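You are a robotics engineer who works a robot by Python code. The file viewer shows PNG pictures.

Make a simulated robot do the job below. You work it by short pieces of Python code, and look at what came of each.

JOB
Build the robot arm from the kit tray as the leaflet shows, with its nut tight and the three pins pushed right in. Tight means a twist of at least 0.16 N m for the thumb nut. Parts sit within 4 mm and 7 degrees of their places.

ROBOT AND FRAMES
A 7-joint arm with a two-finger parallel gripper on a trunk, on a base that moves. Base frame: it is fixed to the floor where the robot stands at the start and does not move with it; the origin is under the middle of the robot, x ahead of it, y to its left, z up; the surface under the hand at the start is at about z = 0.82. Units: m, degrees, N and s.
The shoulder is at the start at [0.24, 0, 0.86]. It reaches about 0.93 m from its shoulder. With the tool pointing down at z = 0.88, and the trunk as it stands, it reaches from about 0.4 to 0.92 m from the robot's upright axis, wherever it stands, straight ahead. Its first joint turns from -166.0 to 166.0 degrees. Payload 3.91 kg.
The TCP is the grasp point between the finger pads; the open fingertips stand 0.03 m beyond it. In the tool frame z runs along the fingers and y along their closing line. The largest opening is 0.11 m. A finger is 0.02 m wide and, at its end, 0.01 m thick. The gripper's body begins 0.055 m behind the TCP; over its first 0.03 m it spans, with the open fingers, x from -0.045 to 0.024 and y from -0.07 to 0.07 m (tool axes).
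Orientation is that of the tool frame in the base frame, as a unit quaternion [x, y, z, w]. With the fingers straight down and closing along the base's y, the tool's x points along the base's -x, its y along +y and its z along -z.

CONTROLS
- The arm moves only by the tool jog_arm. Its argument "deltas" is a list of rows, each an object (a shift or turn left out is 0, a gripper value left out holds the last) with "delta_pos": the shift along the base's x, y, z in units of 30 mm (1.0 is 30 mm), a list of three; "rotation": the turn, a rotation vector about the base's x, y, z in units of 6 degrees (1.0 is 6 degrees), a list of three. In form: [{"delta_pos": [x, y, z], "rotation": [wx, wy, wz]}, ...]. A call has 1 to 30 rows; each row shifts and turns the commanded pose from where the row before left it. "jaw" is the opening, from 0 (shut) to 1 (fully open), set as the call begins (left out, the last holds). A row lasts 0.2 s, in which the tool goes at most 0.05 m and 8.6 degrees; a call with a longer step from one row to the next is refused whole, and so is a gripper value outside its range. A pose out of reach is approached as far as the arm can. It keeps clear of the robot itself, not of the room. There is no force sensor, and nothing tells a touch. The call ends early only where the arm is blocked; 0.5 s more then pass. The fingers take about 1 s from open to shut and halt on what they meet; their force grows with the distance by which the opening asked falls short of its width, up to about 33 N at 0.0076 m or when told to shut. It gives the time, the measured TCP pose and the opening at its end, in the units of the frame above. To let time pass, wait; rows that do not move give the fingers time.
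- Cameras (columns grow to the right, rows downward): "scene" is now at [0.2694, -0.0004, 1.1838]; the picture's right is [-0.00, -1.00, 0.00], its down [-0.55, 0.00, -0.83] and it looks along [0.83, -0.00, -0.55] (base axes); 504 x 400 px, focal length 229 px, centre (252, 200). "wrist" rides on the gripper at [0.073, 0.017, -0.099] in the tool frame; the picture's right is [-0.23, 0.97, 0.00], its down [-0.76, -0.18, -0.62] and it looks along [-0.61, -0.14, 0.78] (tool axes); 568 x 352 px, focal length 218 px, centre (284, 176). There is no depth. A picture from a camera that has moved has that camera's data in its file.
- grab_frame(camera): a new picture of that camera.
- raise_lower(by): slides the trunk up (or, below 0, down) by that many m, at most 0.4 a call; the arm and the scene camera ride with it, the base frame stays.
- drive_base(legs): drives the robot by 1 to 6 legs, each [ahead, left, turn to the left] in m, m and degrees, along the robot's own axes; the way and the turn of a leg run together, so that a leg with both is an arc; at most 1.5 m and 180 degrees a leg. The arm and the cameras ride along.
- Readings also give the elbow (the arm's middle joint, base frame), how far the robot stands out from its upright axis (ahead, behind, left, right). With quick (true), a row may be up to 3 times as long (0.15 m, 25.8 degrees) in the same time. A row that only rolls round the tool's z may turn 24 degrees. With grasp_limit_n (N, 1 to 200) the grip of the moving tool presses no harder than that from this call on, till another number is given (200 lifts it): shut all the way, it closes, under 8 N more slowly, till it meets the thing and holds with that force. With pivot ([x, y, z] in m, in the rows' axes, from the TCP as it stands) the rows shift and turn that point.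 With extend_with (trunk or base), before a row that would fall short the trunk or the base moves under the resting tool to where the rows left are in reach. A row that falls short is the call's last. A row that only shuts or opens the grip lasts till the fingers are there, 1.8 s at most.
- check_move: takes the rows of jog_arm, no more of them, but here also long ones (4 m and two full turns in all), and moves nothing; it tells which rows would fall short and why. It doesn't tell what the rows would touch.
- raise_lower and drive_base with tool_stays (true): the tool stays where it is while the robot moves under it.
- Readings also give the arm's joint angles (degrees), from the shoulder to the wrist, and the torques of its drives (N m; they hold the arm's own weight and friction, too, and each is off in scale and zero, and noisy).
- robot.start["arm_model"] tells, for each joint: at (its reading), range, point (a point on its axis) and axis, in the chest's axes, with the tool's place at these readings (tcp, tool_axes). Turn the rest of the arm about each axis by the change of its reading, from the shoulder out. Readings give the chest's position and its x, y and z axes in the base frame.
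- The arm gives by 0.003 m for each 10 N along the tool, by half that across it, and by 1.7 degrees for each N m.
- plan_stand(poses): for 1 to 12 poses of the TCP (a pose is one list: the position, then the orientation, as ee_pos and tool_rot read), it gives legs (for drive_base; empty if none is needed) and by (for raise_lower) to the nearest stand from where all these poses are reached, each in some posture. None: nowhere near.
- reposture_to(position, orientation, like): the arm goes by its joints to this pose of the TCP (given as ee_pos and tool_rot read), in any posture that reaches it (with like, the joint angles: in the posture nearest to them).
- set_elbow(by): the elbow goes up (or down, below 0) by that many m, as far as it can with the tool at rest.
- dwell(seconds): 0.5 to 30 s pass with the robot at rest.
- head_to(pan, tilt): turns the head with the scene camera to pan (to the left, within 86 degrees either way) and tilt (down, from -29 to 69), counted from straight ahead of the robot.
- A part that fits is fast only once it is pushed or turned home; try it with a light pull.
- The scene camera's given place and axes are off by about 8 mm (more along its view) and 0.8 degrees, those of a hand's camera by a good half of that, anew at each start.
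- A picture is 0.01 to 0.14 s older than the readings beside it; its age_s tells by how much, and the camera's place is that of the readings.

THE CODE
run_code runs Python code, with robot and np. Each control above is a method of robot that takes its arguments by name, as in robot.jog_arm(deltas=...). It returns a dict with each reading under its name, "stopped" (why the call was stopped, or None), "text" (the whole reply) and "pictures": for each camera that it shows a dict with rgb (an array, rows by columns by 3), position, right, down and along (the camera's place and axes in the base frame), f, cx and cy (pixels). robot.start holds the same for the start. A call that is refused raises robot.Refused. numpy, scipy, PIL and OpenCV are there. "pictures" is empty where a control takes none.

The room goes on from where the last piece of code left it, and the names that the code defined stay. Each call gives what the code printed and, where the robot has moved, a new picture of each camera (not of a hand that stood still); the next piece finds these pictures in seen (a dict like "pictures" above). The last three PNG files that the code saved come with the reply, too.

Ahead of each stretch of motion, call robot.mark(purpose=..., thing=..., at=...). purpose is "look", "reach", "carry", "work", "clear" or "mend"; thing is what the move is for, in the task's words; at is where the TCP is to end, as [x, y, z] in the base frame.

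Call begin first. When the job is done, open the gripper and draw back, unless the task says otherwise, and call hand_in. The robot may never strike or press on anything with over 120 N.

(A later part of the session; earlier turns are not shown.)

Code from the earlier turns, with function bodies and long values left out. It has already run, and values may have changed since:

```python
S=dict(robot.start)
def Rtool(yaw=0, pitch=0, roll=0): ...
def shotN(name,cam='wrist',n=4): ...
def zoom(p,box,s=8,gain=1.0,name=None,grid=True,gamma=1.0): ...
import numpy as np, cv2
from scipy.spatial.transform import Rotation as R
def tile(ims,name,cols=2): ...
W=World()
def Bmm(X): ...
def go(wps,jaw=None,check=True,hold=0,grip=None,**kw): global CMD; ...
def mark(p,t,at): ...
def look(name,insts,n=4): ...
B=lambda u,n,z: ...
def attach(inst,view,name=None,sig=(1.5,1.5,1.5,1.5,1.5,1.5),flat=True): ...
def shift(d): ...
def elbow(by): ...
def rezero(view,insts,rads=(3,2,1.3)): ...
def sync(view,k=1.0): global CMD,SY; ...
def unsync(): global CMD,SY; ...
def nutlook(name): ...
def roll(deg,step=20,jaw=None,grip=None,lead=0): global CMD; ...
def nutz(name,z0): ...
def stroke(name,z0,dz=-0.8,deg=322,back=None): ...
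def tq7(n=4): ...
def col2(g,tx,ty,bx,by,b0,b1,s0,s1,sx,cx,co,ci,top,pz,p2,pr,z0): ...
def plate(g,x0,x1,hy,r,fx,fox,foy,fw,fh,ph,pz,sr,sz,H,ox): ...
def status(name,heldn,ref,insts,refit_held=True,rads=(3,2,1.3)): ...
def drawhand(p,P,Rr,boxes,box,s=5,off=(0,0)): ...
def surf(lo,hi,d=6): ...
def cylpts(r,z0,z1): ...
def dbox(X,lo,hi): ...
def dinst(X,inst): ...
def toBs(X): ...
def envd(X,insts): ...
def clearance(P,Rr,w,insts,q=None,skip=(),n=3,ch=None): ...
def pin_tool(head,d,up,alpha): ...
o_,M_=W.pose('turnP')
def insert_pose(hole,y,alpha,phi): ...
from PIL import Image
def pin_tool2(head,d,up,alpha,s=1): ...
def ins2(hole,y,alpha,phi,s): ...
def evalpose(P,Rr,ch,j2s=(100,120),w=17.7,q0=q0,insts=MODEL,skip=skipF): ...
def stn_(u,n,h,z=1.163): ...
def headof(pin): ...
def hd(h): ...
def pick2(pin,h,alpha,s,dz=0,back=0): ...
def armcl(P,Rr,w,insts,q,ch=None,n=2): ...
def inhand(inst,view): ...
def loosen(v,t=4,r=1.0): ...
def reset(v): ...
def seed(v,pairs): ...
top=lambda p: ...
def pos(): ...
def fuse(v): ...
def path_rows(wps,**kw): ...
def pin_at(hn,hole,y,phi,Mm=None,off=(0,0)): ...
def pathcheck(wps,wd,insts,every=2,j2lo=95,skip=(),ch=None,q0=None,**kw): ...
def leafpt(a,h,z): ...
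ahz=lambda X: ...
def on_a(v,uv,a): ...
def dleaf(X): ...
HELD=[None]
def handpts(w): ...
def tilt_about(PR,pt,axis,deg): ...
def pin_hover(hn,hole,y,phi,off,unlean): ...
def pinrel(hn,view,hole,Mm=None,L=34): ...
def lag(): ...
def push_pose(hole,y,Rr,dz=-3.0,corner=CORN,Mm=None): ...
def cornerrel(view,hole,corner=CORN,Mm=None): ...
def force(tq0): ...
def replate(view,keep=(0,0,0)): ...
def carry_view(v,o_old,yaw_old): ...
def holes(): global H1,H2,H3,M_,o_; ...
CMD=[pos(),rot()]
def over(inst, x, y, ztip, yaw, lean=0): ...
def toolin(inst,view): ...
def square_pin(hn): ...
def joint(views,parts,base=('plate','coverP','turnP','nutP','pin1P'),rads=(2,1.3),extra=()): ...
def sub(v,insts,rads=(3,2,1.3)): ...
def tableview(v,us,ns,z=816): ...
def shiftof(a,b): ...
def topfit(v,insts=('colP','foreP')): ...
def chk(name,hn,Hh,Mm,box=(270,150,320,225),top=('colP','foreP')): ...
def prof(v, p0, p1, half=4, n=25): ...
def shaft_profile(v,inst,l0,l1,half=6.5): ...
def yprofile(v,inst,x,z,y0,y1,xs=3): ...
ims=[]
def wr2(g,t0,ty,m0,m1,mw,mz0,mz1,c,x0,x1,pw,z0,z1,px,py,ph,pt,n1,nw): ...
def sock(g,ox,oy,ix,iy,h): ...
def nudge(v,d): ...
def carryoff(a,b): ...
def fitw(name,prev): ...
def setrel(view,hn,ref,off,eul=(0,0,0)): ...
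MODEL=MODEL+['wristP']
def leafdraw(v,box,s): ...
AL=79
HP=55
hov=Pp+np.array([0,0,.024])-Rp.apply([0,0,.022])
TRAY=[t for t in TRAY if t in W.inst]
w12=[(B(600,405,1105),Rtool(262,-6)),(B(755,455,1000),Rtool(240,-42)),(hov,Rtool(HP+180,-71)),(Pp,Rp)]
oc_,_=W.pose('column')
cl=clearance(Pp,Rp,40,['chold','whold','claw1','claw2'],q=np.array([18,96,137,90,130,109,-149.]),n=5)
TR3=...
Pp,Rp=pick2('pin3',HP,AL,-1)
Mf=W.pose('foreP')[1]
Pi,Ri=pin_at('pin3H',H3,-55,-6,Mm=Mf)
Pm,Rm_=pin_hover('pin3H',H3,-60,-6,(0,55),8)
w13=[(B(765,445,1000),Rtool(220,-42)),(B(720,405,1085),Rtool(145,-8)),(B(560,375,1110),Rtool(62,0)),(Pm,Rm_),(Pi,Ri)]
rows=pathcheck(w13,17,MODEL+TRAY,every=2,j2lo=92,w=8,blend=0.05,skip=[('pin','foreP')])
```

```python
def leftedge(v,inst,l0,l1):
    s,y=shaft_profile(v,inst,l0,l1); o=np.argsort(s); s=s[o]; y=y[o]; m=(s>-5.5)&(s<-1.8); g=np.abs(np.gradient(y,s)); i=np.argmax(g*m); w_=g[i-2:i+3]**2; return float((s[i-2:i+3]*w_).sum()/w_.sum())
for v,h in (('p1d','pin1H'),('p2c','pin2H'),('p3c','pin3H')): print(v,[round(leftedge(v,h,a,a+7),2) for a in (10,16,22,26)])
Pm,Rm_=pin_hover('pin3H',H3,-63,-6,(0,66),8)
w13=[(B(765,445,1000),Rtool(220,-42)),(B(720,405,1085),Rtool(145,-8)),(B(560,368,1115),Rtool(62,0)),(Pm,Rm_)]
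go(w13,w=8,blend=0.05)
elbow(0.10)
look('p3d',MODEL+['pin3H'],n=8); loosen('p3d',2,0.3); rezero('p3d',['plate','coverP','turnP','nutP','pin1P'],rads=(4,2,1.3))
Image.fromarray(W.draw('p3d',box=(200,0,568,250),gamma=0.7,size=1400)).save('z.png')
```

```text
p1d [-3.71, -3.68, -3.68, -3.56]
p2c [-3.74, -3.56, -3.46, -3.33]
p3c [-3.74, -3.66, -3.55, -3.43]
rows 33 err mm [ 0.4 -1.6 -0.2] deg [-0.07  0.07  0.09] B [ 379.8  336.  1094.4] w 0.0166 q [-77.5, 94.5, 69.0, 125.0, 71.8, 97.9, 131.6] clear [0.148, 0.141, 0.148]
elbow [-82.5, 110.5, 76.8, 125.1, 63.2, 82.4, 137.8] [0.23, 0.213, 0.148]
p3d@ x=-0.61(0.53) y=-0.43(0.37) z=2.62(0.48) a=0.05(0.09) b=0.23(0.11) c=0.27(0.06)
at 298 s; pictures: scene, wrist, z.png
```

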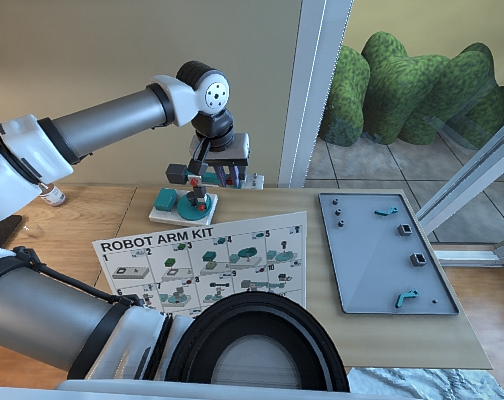

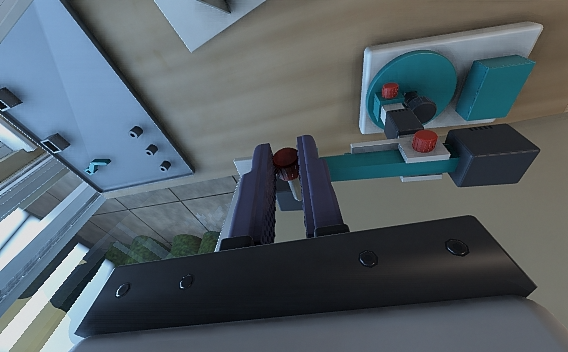

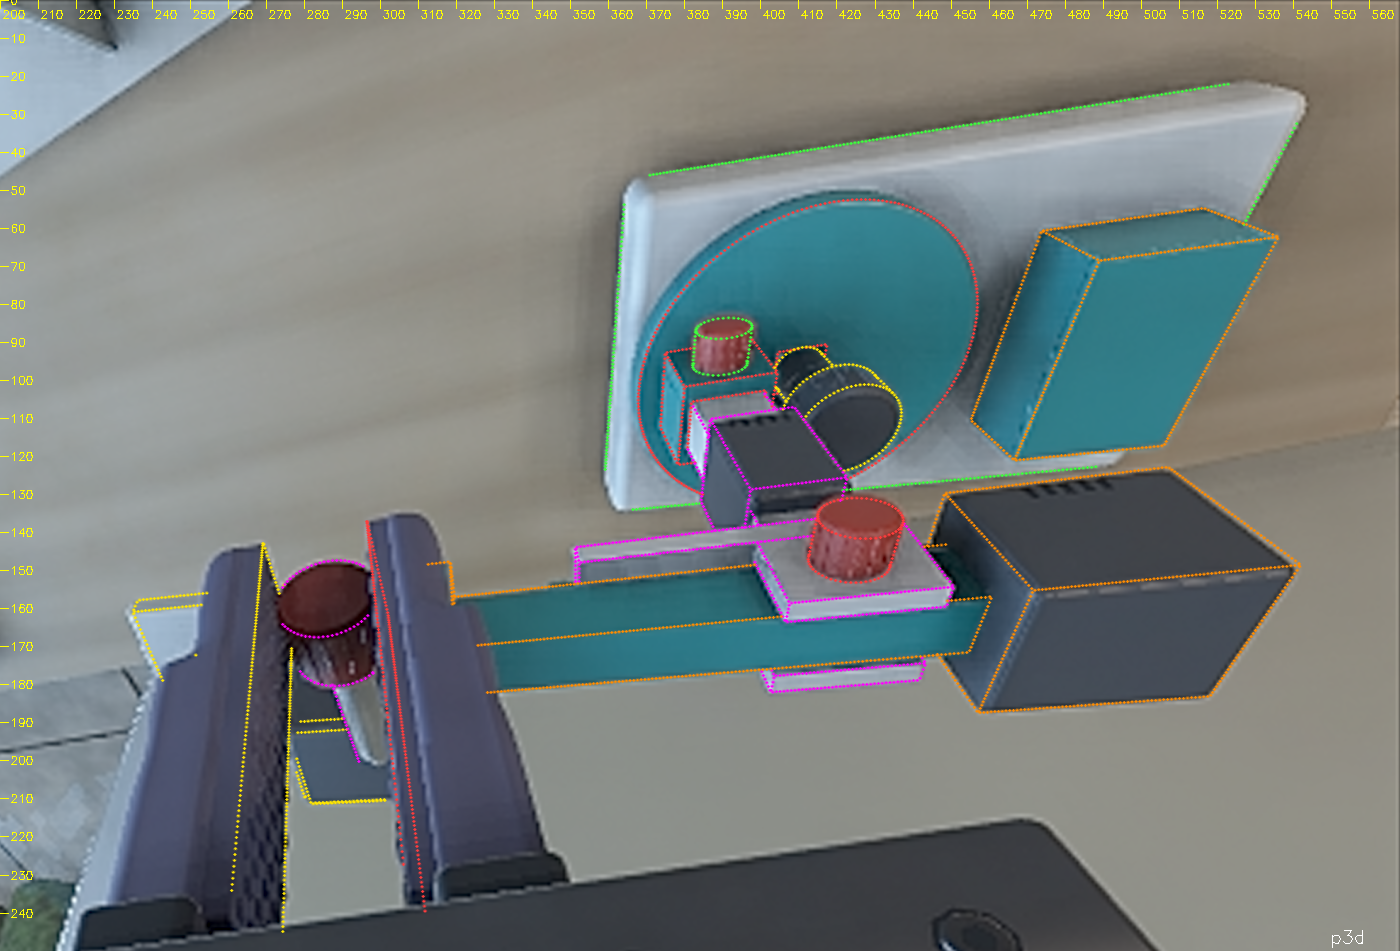

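```python
for k in ('x','y','z'): W.prior['colP:'+k]=(dict(x=33.6,y=0.3,z=13.8)[k],0.3)
W.prior['colP:yaw']=(0,0.8)
joint(['p3d'],['colP','foreP','wristP'],base=('plate','coverP','turnP','nutP','pin1P','pin2P')); holes(); Mf=W.pose('foreP')[1]
sync('p3d',0.5)
Pi,Ri=pin_at('pin3H',H3,-54.5,-6,Mm=Mf,off=(0.2,0))
print(clearance(Pi,Ri,17,MODEL,n=4))
Pw,Rw=pin_hover('pin3H',H3,-59,-6,(0,18),3)
go([(Pw,Rw),(Pi,Ri)],v=0.016,w=4,blend=0.015)
look('p3e',MODEL+['pin3H'],n=8); loosen('p3e',2,0.3); rezero('p3e',MODEL,rads=(4,2,1.3))
joint(['p3d','p3e'],['colP','foreP','wristP'],base=('plate','coverP','turnP','nutP','pin1P','pin2P')); holes(); Mf=W.pose('foreP')[1]
pinrel('pin3H','p3e',H3,Mm=Mf); tq0=list(S['joint torques'])
b=(265,150,325,235); tile([W.draw('p3e',box=b,gamma=0.6),W.draw('p3e',box=b,over=False,gamma=0.6)],'z.png')
p=shotN('sc',cam='scene',n=4); zoom(p,(170,130,290,240),s=8,name='z2.png')
```

```text
p3d@ x=-0.70(0.50) y=-0.44(0.36) z=2.65(0.40) a=0.05(0.08) b=0.22(0.10) c=0.26(0.06)
colP: x=33.56(0.22) y=0.40(0.25) z=13.83(0.24) rx=-0.03(0.15) ry=0.13(0.13) yaw=-0.40(0.17)
foreP: x=-0.10(0.16) y=0.20(0.15) z=117.97(0.18) rx=-0.13(0.18) ry=-0.34(0.18) yaw=-0.53(0.21)
wristP: x=115.15(0.32) y=0.01(0.24) z=5.43(0.38) rx=0.06(0.46) ry=1.12(0.49) yaw=0.94(0.46)
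offset [ 0.57 -2.36  1.92] [-0.13  0.29  0.39]
[(3, 'pin', 'foreP'), (9, 'pin', 'wristP'), (18, 'cam', 'leaf'), (30, 'fing', 'wristP')]
rows 6 err mm [-0.3 -1.1 -1.5] deg [ 0.23  0.02 -0.11] B [ 378.7  339.8 1026.1] w 0.0166 q [-84.6, 101.5, 83.3, 132.7, 80.3, 75.2, 135.0] clear [0.197, 0.147, 0.113]
p3e@ x=-0.28(0.12) y=0.34(0.10) z=1.39(0.07) a=-0.15(0.03) b=0.36(0.03) c=0.18(0.04)
p3d@ x=-0.79(0.35) y=-0.87(0.24) z=2.29(0.26) a=0.15(0.06) b=0.21(0.07) c=0.25(0.05)
p3e@ x=-0.42(0.28) y=-0.23(0.18) z=1.14(0.24) a=-0.01(0.06) b=0.34(0.07) c=0.17(0.05)
colP: x=33.65(0.15) y=0.49(0.21) z=14.05(0.17) rx=0.17(0.12) ry=0.29(0.09) yaw=-0.19(0.12)
foreP: x=-0.04(0.11) y=0.14(0.13) z=117.89(0.12) rx=-0.18(0.15) ry=-0.28(0.12) yaw=-0.80(0.16)
wristP: x=115.83(0.21) y=-0.03(0.23) z=5.73(0.30) rx=0.27(0.41) ry=0.73(0.24) yaw=1.18(0.34)
p3e head [ -0.   -55.38   0.24] tip [ -0.07 -21.38  -0.  ] tilt x,z deg [-0.12 -0.41]
at 299 s; pictures: scene, wrist, z.png, z2.png
```

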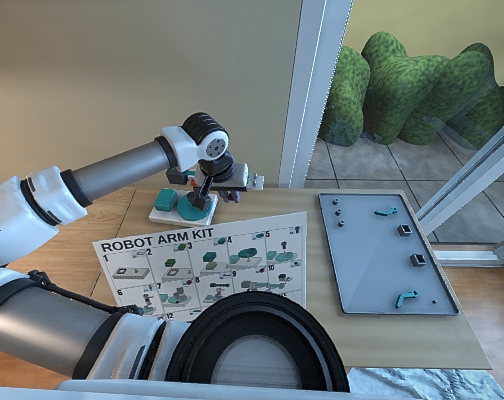

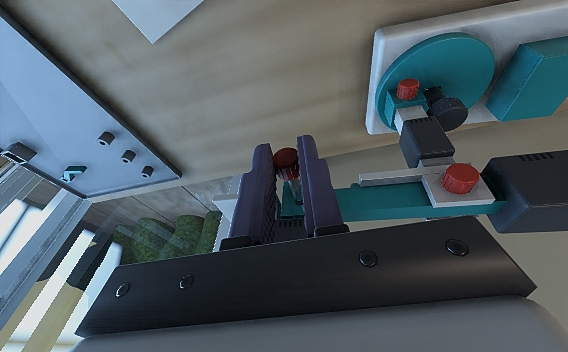

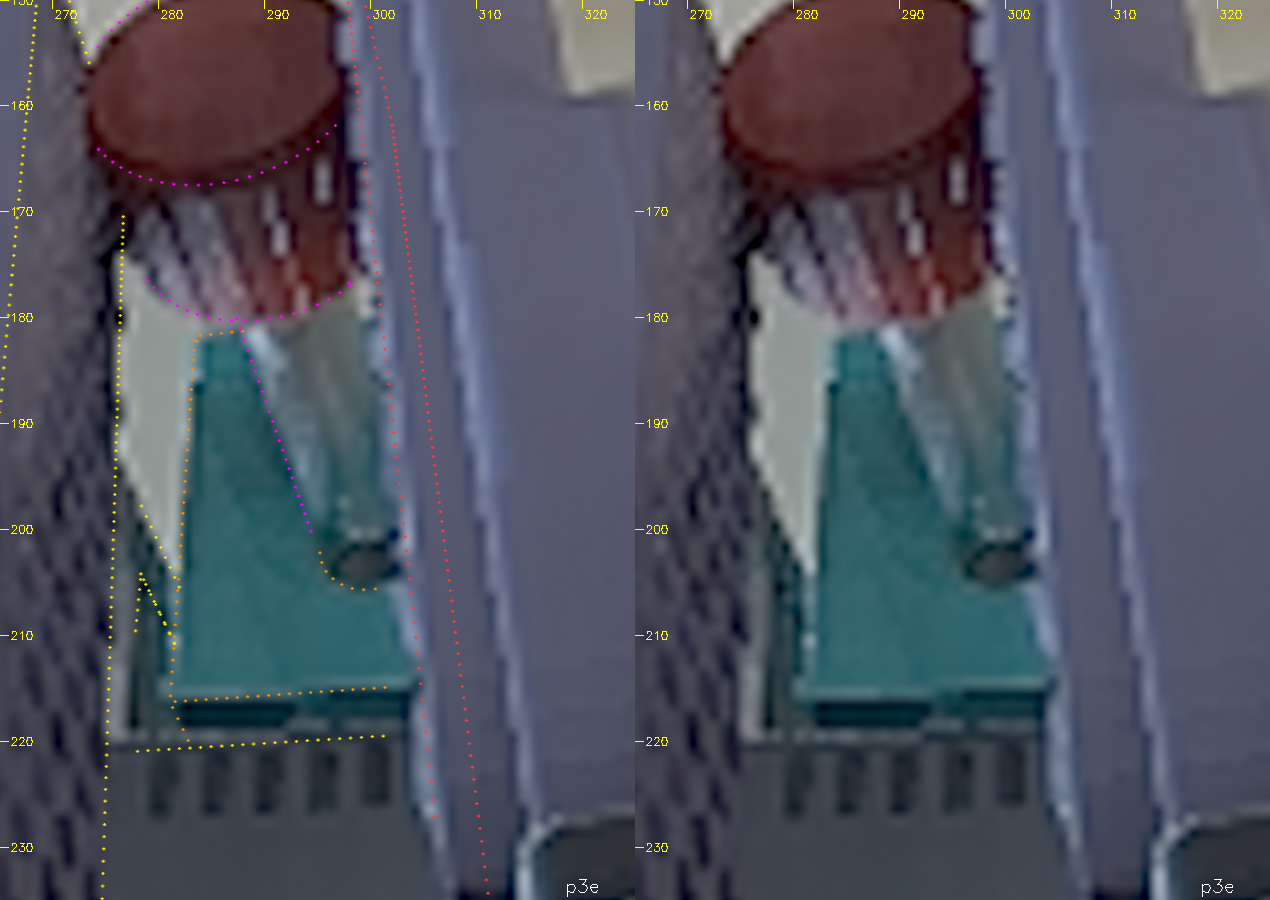

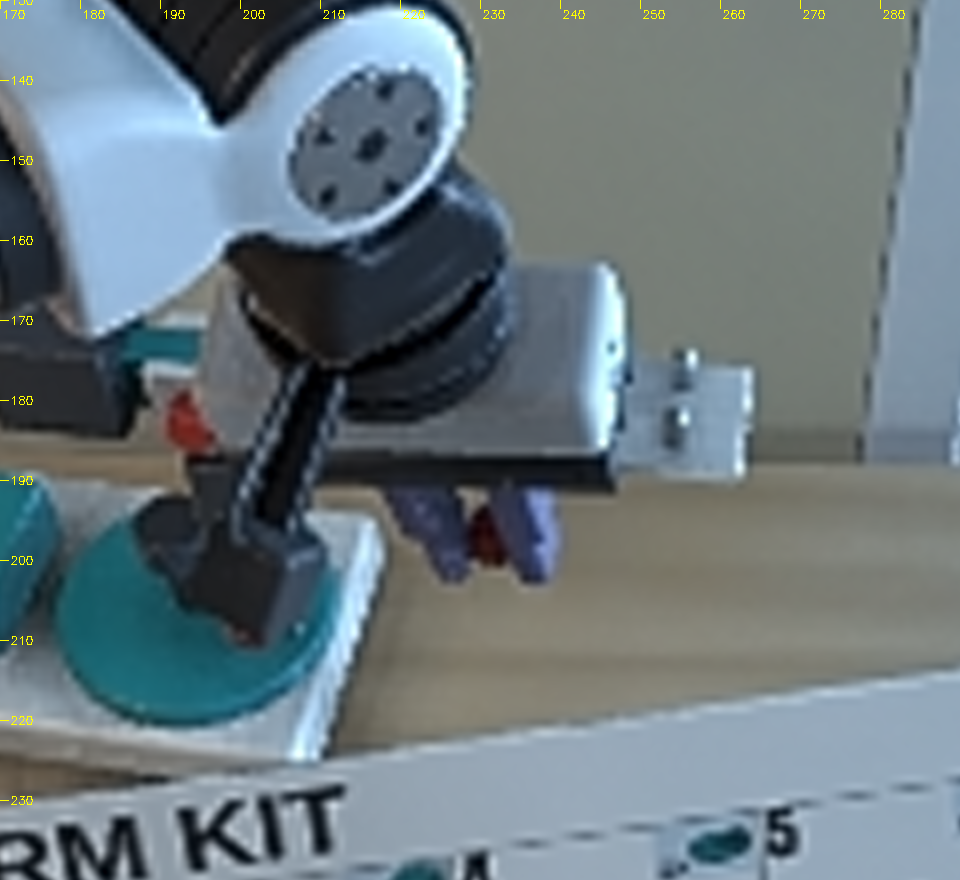

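```python
mark('work','pin 3',pin_at('pin3H',H3,-24,-6,Mm=Mf)[0])
sync('p3e',1.0)
go([pin_at('pin3H',H3,-42.5,-6,Mm=Mf,off=(0.25,0))],v=0.003)
def chk3(name,prev,box=(265,150,325,235)):
    look(name,MODEL+['pin3H'],n=8); loosen(name,2,0.3); rezero(name,['plate','coverP','nutP'],rads=(3,2,1.3))
    W.fit([(name,i) for i in ('plate','coverP','nutP','turnP','pin1P')],[name+'@','turnP:yaw'],rads=(2,1.3),verbose=False)
    sv=dict(W.prior)
    for k,s_ in (('colP:rx',1.),('colP:ry',1.),('colP:yaw',1.5),('foreP:yaw',1.5),('foreP:ry',1.),('foreP:rx',1.),('wristP:yaw',1.5)): W.prior[k]=(0,s_)
    for rads in ((5,3,2),(2,1.3)): W.fit([(name,i) for i in ('colP','foreP','pin2P','wristP')],['colP:rx','colP:ry','colP:yaw','foreP:yaw','foreP:ry','foreP:rx','wristP:yaw','wristP:ry'],rads=rads,verbose=False)
    W.prior.update(sv); holes(); Mm=W.pose('foreP')[1]
    print({k:round(float(W.p[k]),2) for k in ('turnP:yaw','colP:rx','colP:ry','colP:yaw','foreP:yaw','foreP:ry','foreP:rx','wristP:yaw')},'socket moved',np.round(Mf.T@(H3-H3o),1))
    h,d=pinrel('pin3H',name,H3,Mm=Mm,L=34); print('force',force(tq0)[0])
    tile([W.draw(name,box=box,gamma=0.7),W.draw(name,box=box,over=False,gamma=0.7)],'z.png'); Image.fromarray(W.draw(name,box=(200,0,568,250),gamma=0.7,size=1300)).save('z2.png'); return h
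H3o=H3.copy(); chk3('p3f','p3e')
```

```text
offset [-0.76 -2.39  0.89] [0.19 0.35 0.05]
rows 6 err mm [-0.1  1.7 -0.7] deg [ 0.05 -0.37 -0.15] B [ 378.1  352.5 1026.5] w 0.0166 q [-83.1, 101.5, 83.7, 130.7, 80.8, 75.0, 135.5] clear [0.191, 0.148, 0.125]
p3f@ x=-1.11(0.43) y=-0.38(0.31) z=0.36(0.37) a=0.11(0.09) b=0.06(0.10) c=0.07(0.07)
{'turnP:yaw': 1.99, 'colP:rx': -0.09, 'colP:ry': -0.4, 'colP:yaw': 2.37, 'foreP:yaw': -0.89, 'foreP:ry': -0.28, 'foreP:rx': -0.1, 'wristP:yaw': -4.59} socket moved [-1.8  3.7  1.4]
p3f head [ -1.12 -46.92  -1.12] tip [ -0.01 -12.94  -0.82] tilt x,z deg [1.87 0.51]
force [-0.7  0.3  0.2]
at 301 s; pictures: scene, wrist, z.png, z2.png
```

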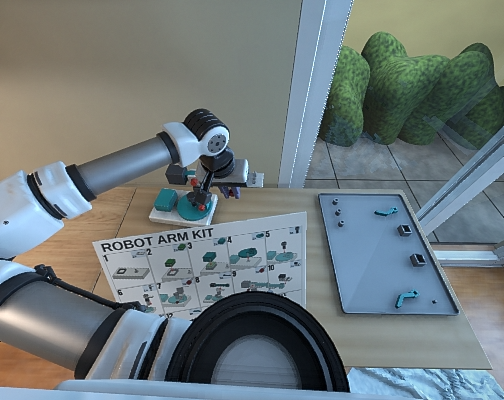

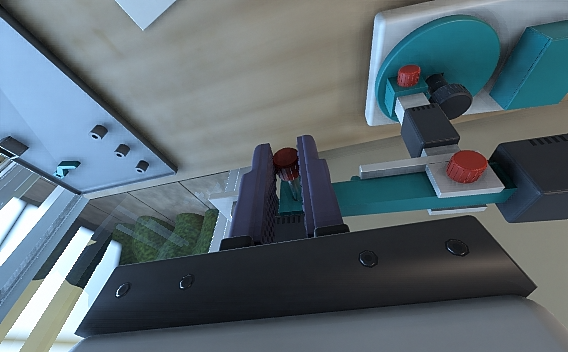

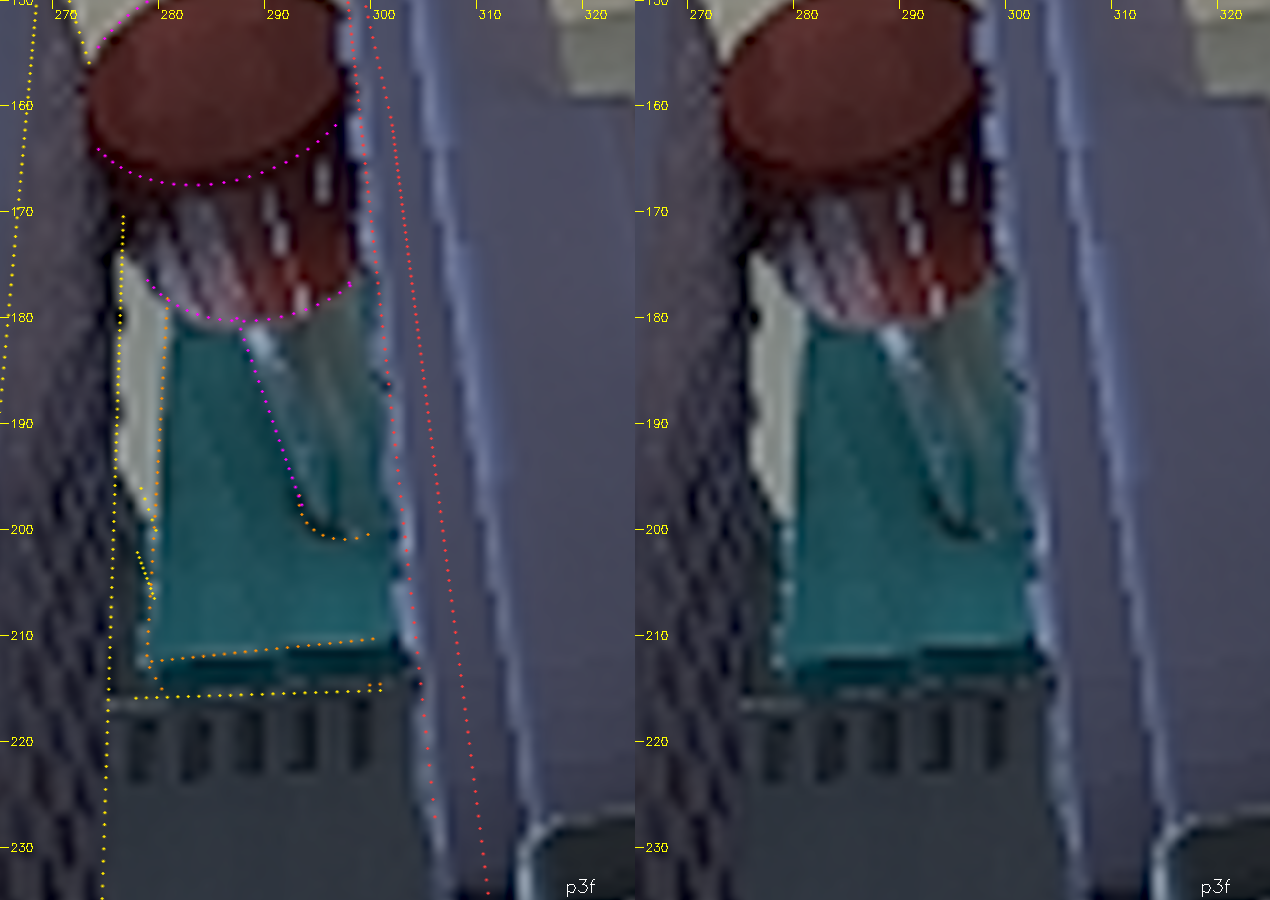

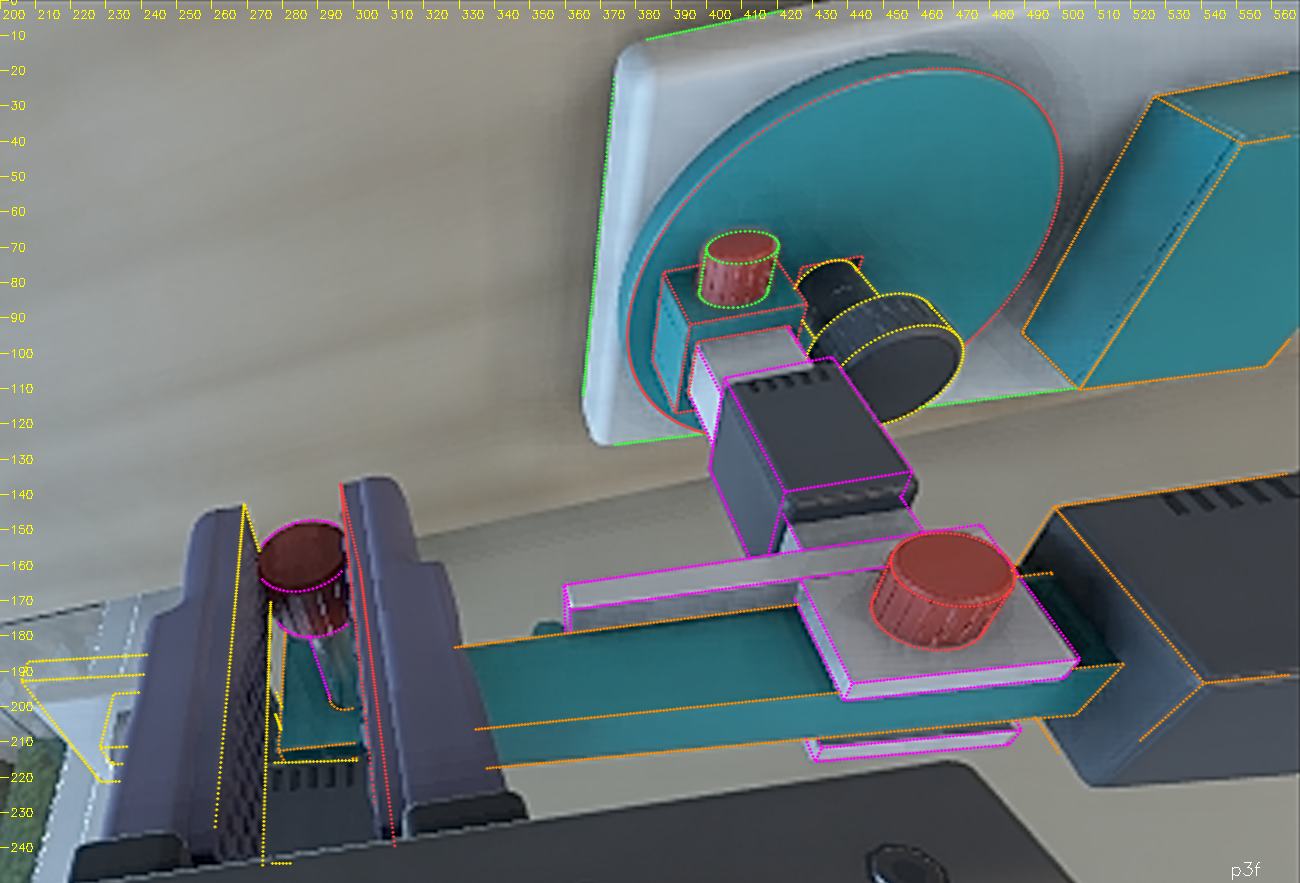

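```python
import inspect
print(Bmm(pos()), CMD, S.get('opening'))
```

```text
[-200.9151 -429.3625    1.0265] [array([ 0.9546, -0.1946,  1.0272]), Rotation.from_matrix(array([[-0.9232, -0.3208,  0.2115],
                            [-0.3354,  0.9414, -0.0361],
                            [-0.1876, -0.1042, -0.9767]]))] None
at 301 s; pictures: none, as the robot has not moved
```

View /workdir/runs/start0/z.png

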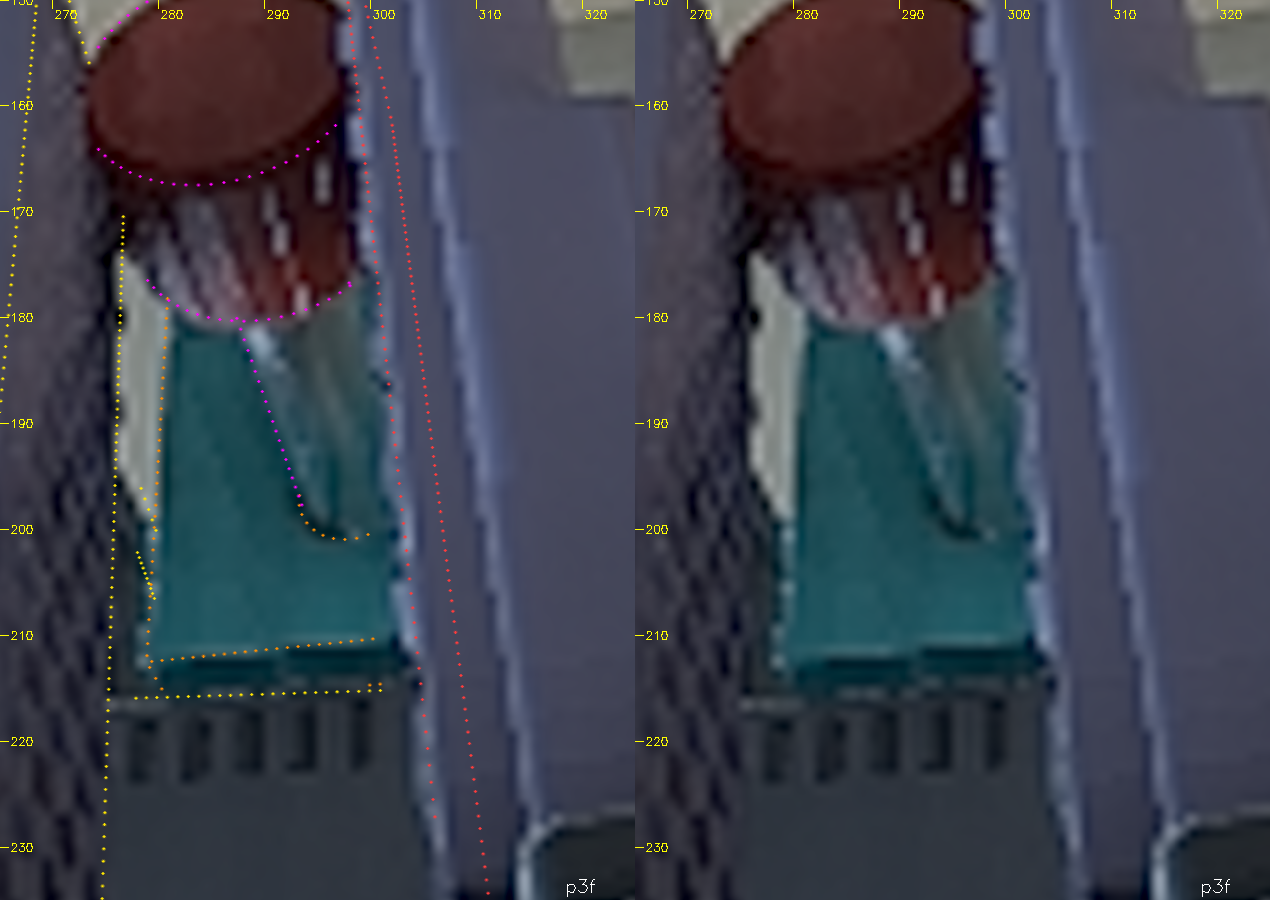

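```python
print({k:round(float(v),2) for k,v in W.p.items() if any(k.startswith(s) for s in ('turnP','colP','foreP','wristP','pin2P','pin1P','plate:'))})
print(np.round(Mf,3), np.round(M_,3))
print(S.keys())
Image.fromarray(W.draw('p3f',gamma=0.7,size=1400)).save('z2.png')
Image.fromarray(W.draw('p3f',gamma=0.7,size=1400,over=False)).save('z3.png')
```

```text
{'plate:x': 962.43, 'plate:y': -36.16, 'plate:z': 846.96, 'plate:rx': 0.0, 'plate:ry': 0.0, 'plate:yaw': -72.87, 'turnP:x': 0.9, 'turnP:y': 0.1, 'turnP:z': -0.22, 'turnP:rx': 0.0, 'turnP:ry': 0.0, 'turnP:yaw': 1.99, 'colP:x': 33.65, 'colP:y': 0.49, 'colP:z': 14.05, 'colP:rx': -0.09, 'colP:ry': -0.4, 'colP:yaw': 2.37, 'pin1P:x': 33.79, 'pin1P:y': -15.6, 'pin1P:z': 30.31, 'pin1P:rx': 0.0, 'pin1P:ry': 0.0, 'pin1P:yaw': 0.0, 'foreP:x': -0.04, 'foreP:y': 0.14, 'foreP:z': 117.89, 'foreP:rx': -0.1, 'foreP:ry': -0.28, 'foreP:yaw': -0.89, 'pin2P:x': 0.1, 'pin2P:y': -15.5, 'pin2P:z': 137.38, 'pin2P:rx': 0.0, 'pin2P:ry': -0.0, 'pin2P:yaw': -0.0, 'wristP:x': 115.83, 'wristP:y': -0.03, 'wristP:z': 5.73, 'wristP:rx': 0.27, 'wristP:ry': 1.6, 'wristP:yaw': -4.59}
[[ 0.323  0.947  0.   ]
 [-0.947  0.323 -0.   ]
 [-0.    -0.     1.   ]] [[ 0.328  0.945  0.   ]
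 [-0.945  0.328  0.   ]
 [ 0.     0.     1.   ]]
dict_keys(['stopped', 'text', 'clock', 'ee_pos', 'tool_rot', 'width', 'joint angles', 'joint torques', 'elbow', 'trunk travel left (down, up)', 'robot x, y, heading', 'stands out', 'chest position', 'chest axes', 'head pan, tilt', 'pictures', 'arm_model', "joints allow a turn about the tool's z of"])
at 301 s; pictures: z2.png, z3.png
```

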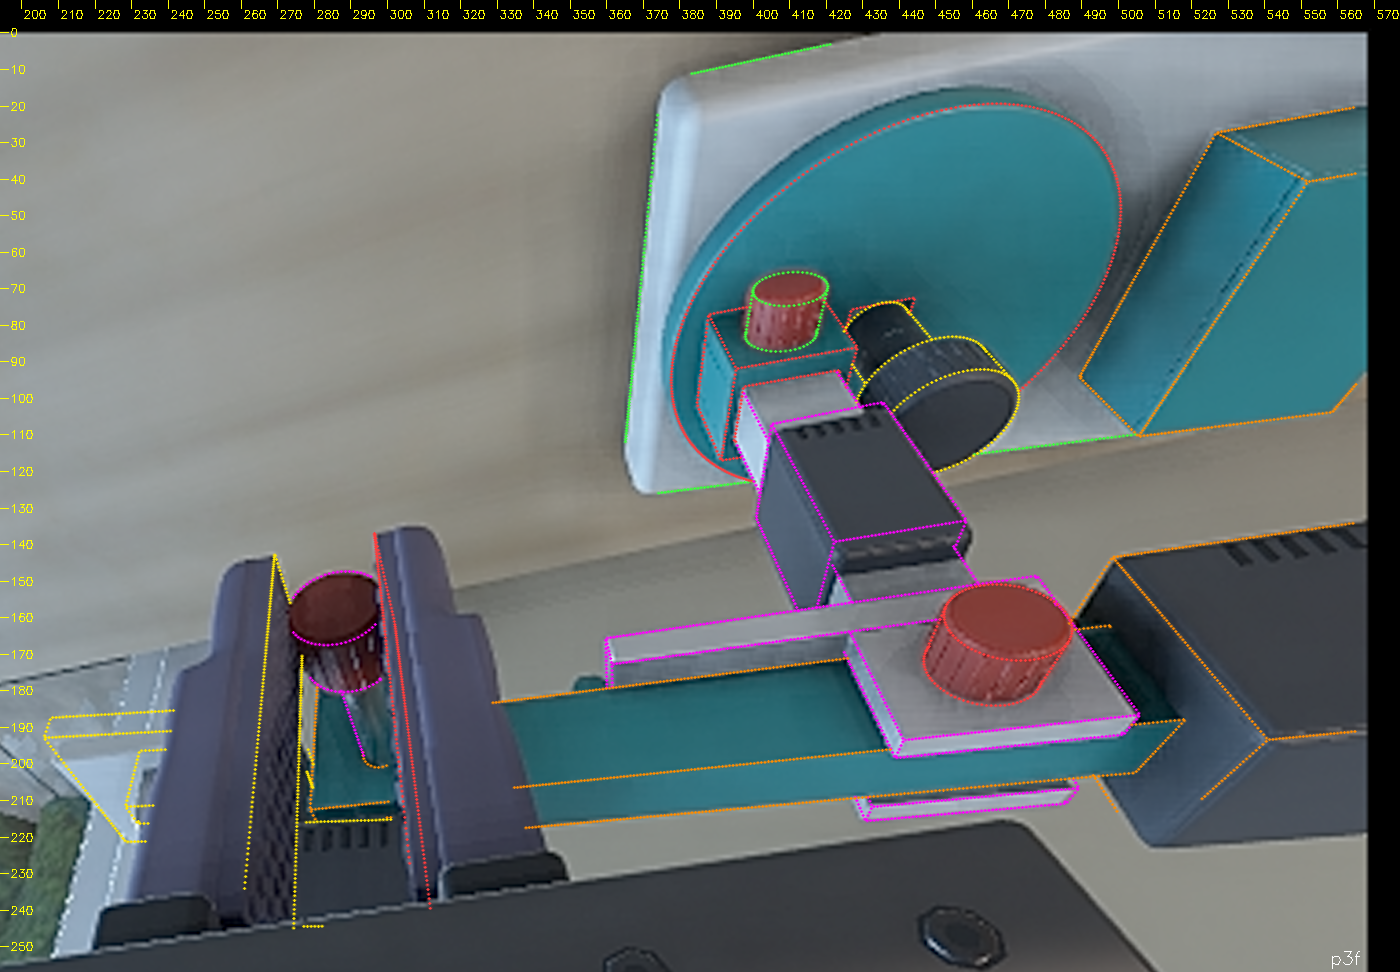

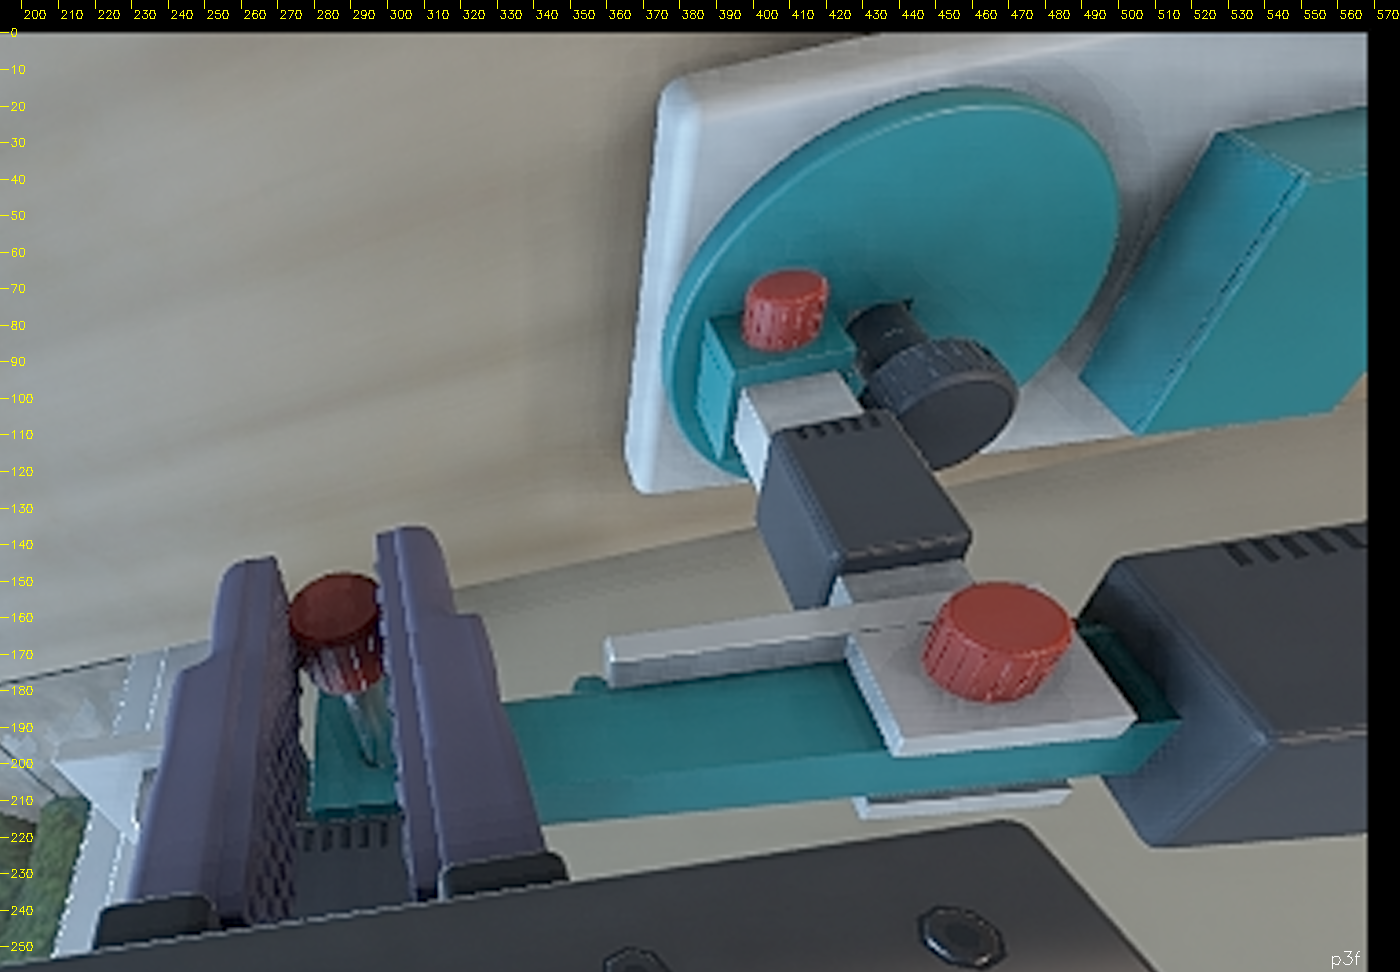

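```python
W.p['wristP:yaw']=0.0; W.p['wristP:ry']=1.0; W.p['wristP:rx']=0.0; W.p['wristP:x']=115.3; W.p['wristP:z']=5.4
def chk3(name,prev,box=(265,150,325,235)):
    look(name,MODEL+['pin3H'],n=8); loosen(name,2,0.3); rezero(name,['plate','coverP','nutP'],rads=(3,2,1.3))
    print('tool moved by readings vs rezero', np.round(Mf.T@(W.tool(name)[0]-W.tool(prev)[0]),2))
    W.fit([(name,i) for i in ('plate','coverP','nutP','turnP','pin1P')],[name+'@','turnP:yaw'],rads=(2,1.3),verbose=False)
    sv=dict(W.prior)
    for k,s_ in (('colP:rx',1.),('colP:ry',1.),('colP:yaw',1.5),('foreP:yaw',1.5),('foreP:ry',1.),('foreP:rx',1.)): W.prior[k]=(0,s_)
    for rads in ((5,3,2),(2,1.3)): W.fit([(name,i) for i in ('colP','foreP','pin2P')],['colP:rx','colP:ry','colP:yaw','foreP:yaw','foreP:ry','foreP:rx'],rads=rads,verbose=False)
    W.prior.update(sv); holes(); Mm=W.pose('foreP')[1]
    print({k:round(float(W.p[k]),2) for k in ('turnP:yaw','colP:rx','colP:ry','colP:yaw','foreP:yaw','foreP:ry','foreP:rx','wristP:yaw')},'socket moved',np.round(Mf.T@(H3-H3o),1))
    h,d=pinrel('pin3H',name,H3,Mm=Mm,L=34); print('force',force(tq0)[0])
    tile([W.draw(name,box=box,gamma=0.7),W.draw(name,box=box,over=False,gamma=0.7)],'z.png'); Image.fromarray(W.draw(name,box=(200,0,568,250),gamma=0.7,size=1300)).save('z2.png'); return h
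holes(); Mm=W.pose('foreP')[1]
h,d=pinrel('pin3H','p3f',H3,Mm=Mm,L=34)
o,Q=W.pose('pin3H','p3f'); tipw=o-Q[:,2]*34
t,Mt=W.tool('p3f')
dR=R.from_euler('z',1.5,degrees=True)
dpos=dR.apply(t-tipw)-(t-tipw)+Mm@[0,4,0]
print(dpos)
mark('work','pin 3',CMD[0]+Mm@[0,0.025,0])
go([(CMD[0]+dpos/1000,dR*CMD[1])],v=0.003)
chk3('p3g','p3f')
```

```text
p3f head [ -1.12 -46.92  -1.12] tip [ -0.01 -12.94  -0.82] tilt x,z deg [1.87 0.51]
[ 4.1245  0.1228 -0.0126]
rows 3 err mm [-0.5  1.4 -1.3] deg [ 0.03 -0.33 -0.36] B [ 379.9  355.8 1025.8] w 0.0166 q [-82.3, 101.7, 84.0, 130.2, 81.0, 74.9, 134.0] clear [0.189, 0.148, 0.128]
p3g@ x=-0.96(0.42) y=0.31(0.30) z=0.49(0.37) a=0.08(0.09) b=0.13(0.10) c=0.13(0.07)
tool moved by readings vs rezero [ 1.31  3.95 -0.32]
{'turnP:yaw': 2.31, 'colP:rx': -0.51, 'colP:ry': -0.63, 'colP:yaw': 2.43, 'foreP:yaw': -0.48, 'foreP:ry': -0.14, 'foreP:rx': -0.11, 'wristP:yaw': 0.0} socket moved [-2.4  6.5  1.6]
p3g head [ -0.29 -45.93  -1.91] tip [  0.49 -11.94  -1.39] tilt x,z deg [1.32 0.87]
force [-1.8  2.3 -1.3]
at 302 s; pictures: scene, wrist, z.png, z2.png
```

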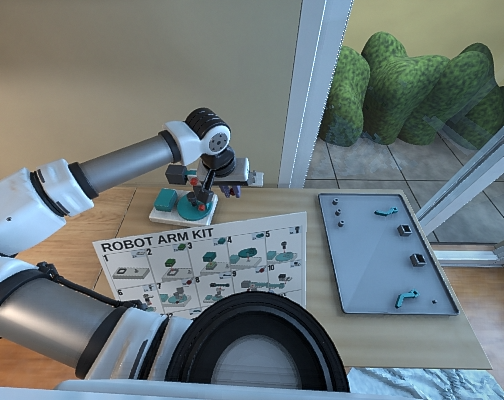

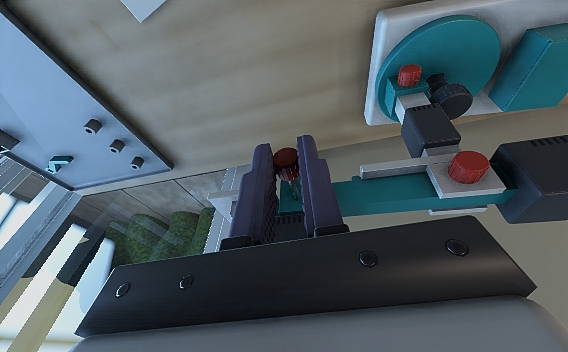

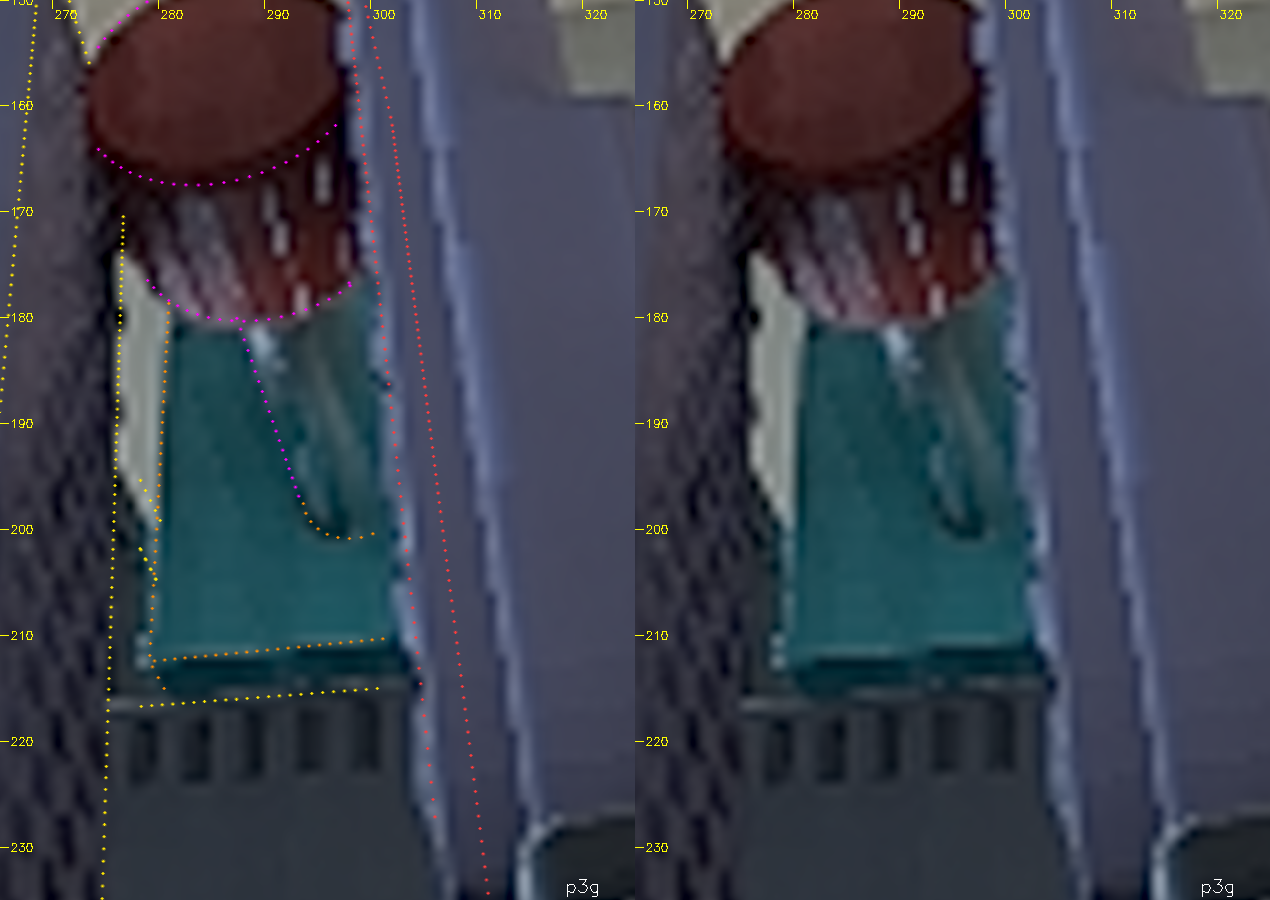

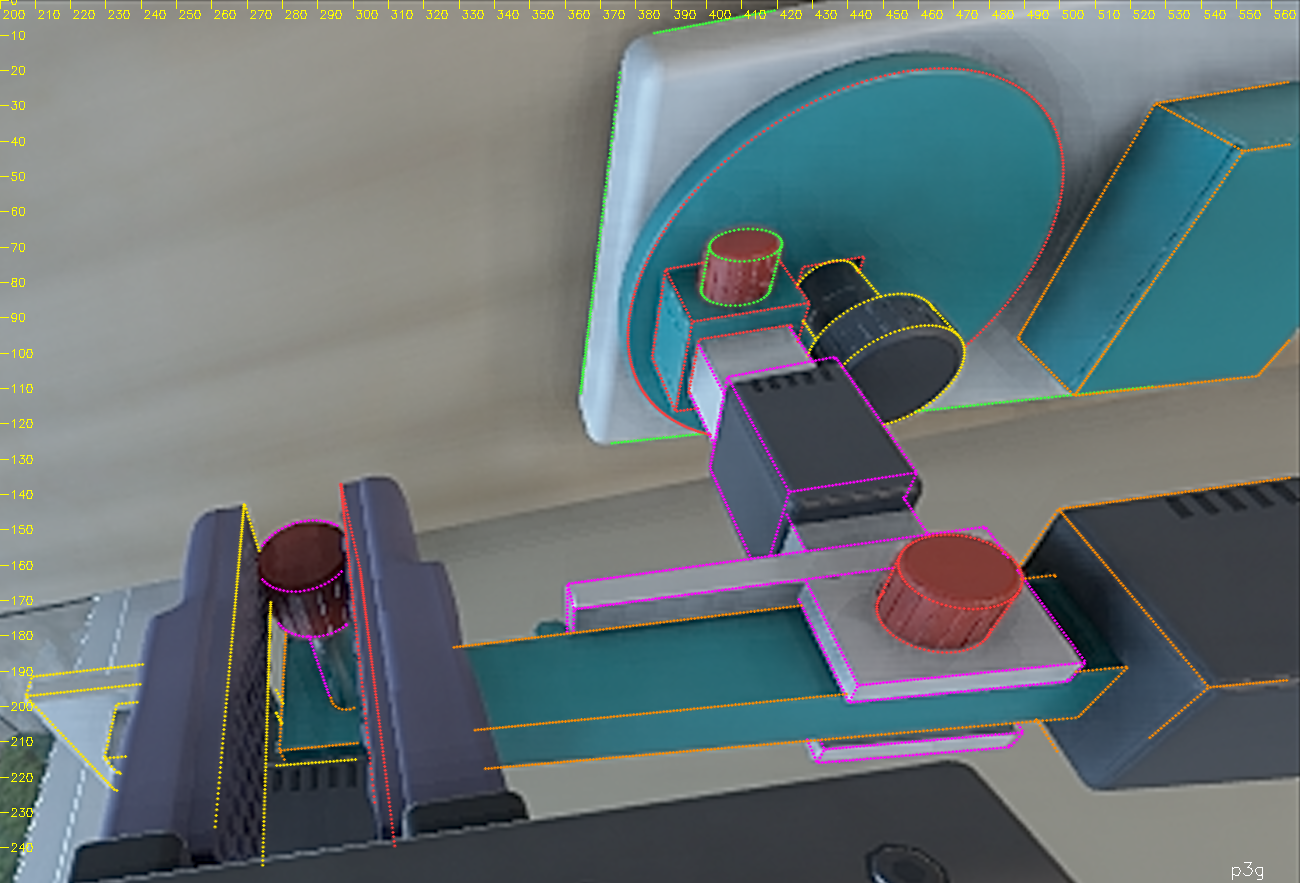

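```python
print({k:round(float(v),2) for k,v in W.p.items() if k.startswith('wrist.') or k.startswith('col2.') or k.startswith('turn.')})
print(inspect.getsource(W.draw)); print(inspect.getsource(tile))
ims=[W.draw(n,box=(265,150,325,235),over=False,gamma=0.7,size=500) for n in ('p3c','p3d','p3e','p3f','p3g')]
tile(ims,'z.png')
ims=[W.draw(n,box=(0,0,568,352),over=False,gamma=0.8,size=700) for n in ('w1','w2','w3','w4')]
tile(ims,'z2.png')
```

```text
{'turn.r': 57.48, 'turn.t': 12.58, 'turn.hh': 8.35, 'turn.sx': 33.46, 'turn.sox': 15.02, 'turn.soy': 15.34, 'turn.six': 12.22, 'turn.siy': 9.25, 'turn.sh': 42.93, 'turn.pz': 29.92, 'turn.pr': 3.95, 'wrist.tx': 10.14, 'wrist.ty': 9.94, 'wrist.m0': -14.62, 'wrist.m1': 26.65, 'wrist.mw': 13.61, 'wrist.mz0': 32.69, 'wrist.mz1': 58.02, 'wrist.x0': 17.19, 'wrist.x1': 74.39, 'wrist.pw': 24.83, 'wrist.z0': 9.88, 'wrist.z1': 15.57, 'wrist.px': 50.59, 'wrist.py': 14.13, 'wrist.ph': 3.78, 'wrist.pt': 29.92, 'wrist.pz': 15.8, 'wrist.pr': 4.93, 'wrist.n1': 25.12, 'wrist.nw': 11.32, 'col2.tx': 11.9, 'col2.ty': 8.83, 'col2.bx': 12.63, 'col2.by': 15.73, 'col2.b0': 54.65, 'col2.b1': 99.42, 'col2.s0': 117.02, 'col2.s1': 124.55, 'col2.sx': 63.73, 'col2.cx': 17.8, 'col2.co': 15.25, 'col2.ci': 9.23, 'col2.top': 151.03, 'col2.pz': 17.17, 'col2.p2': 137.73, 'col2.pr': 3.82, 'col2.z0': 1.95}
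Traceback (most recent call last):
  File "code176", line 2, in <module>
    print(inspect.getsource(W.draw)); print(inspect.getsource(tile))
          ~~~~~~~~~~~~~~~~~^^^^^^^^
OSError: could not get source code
at 302 s; pictures: none, as the robot has not moved
```

```python
ims=[W.draw(n,box=(265,150,325,235),over=False,gamma=0.7,size=600) for n in ('p3c','p3d','p3e','p3f','p3g')]
Image.fromarray(np.hstack(ims)).save('z.png')
ims=[W.draw(n,box=(0,0,568,352),over=False,gamma=0.8,size=700) for n in ('w1','w2','w3','w4','w5','w6')]
Image.fromarray(np.vstack([np.hstack(ims[i:i+2]) for i in (0,2,4)])).save('z2.png')
ims=[W.draw(n,box=(265,150,325,235),over=False,gamma=0.7,size=600) for n in ('p2e','p2f','p2g','p2h','p2i','p2j','p2k','p2l')]
Image.fromarray(np.vstack([np.hstack(ims[i:i+4]) for i in (0,4)])).save('z3.png')
```

```text
at 302 s; pictures: z2.png, z3.png
```

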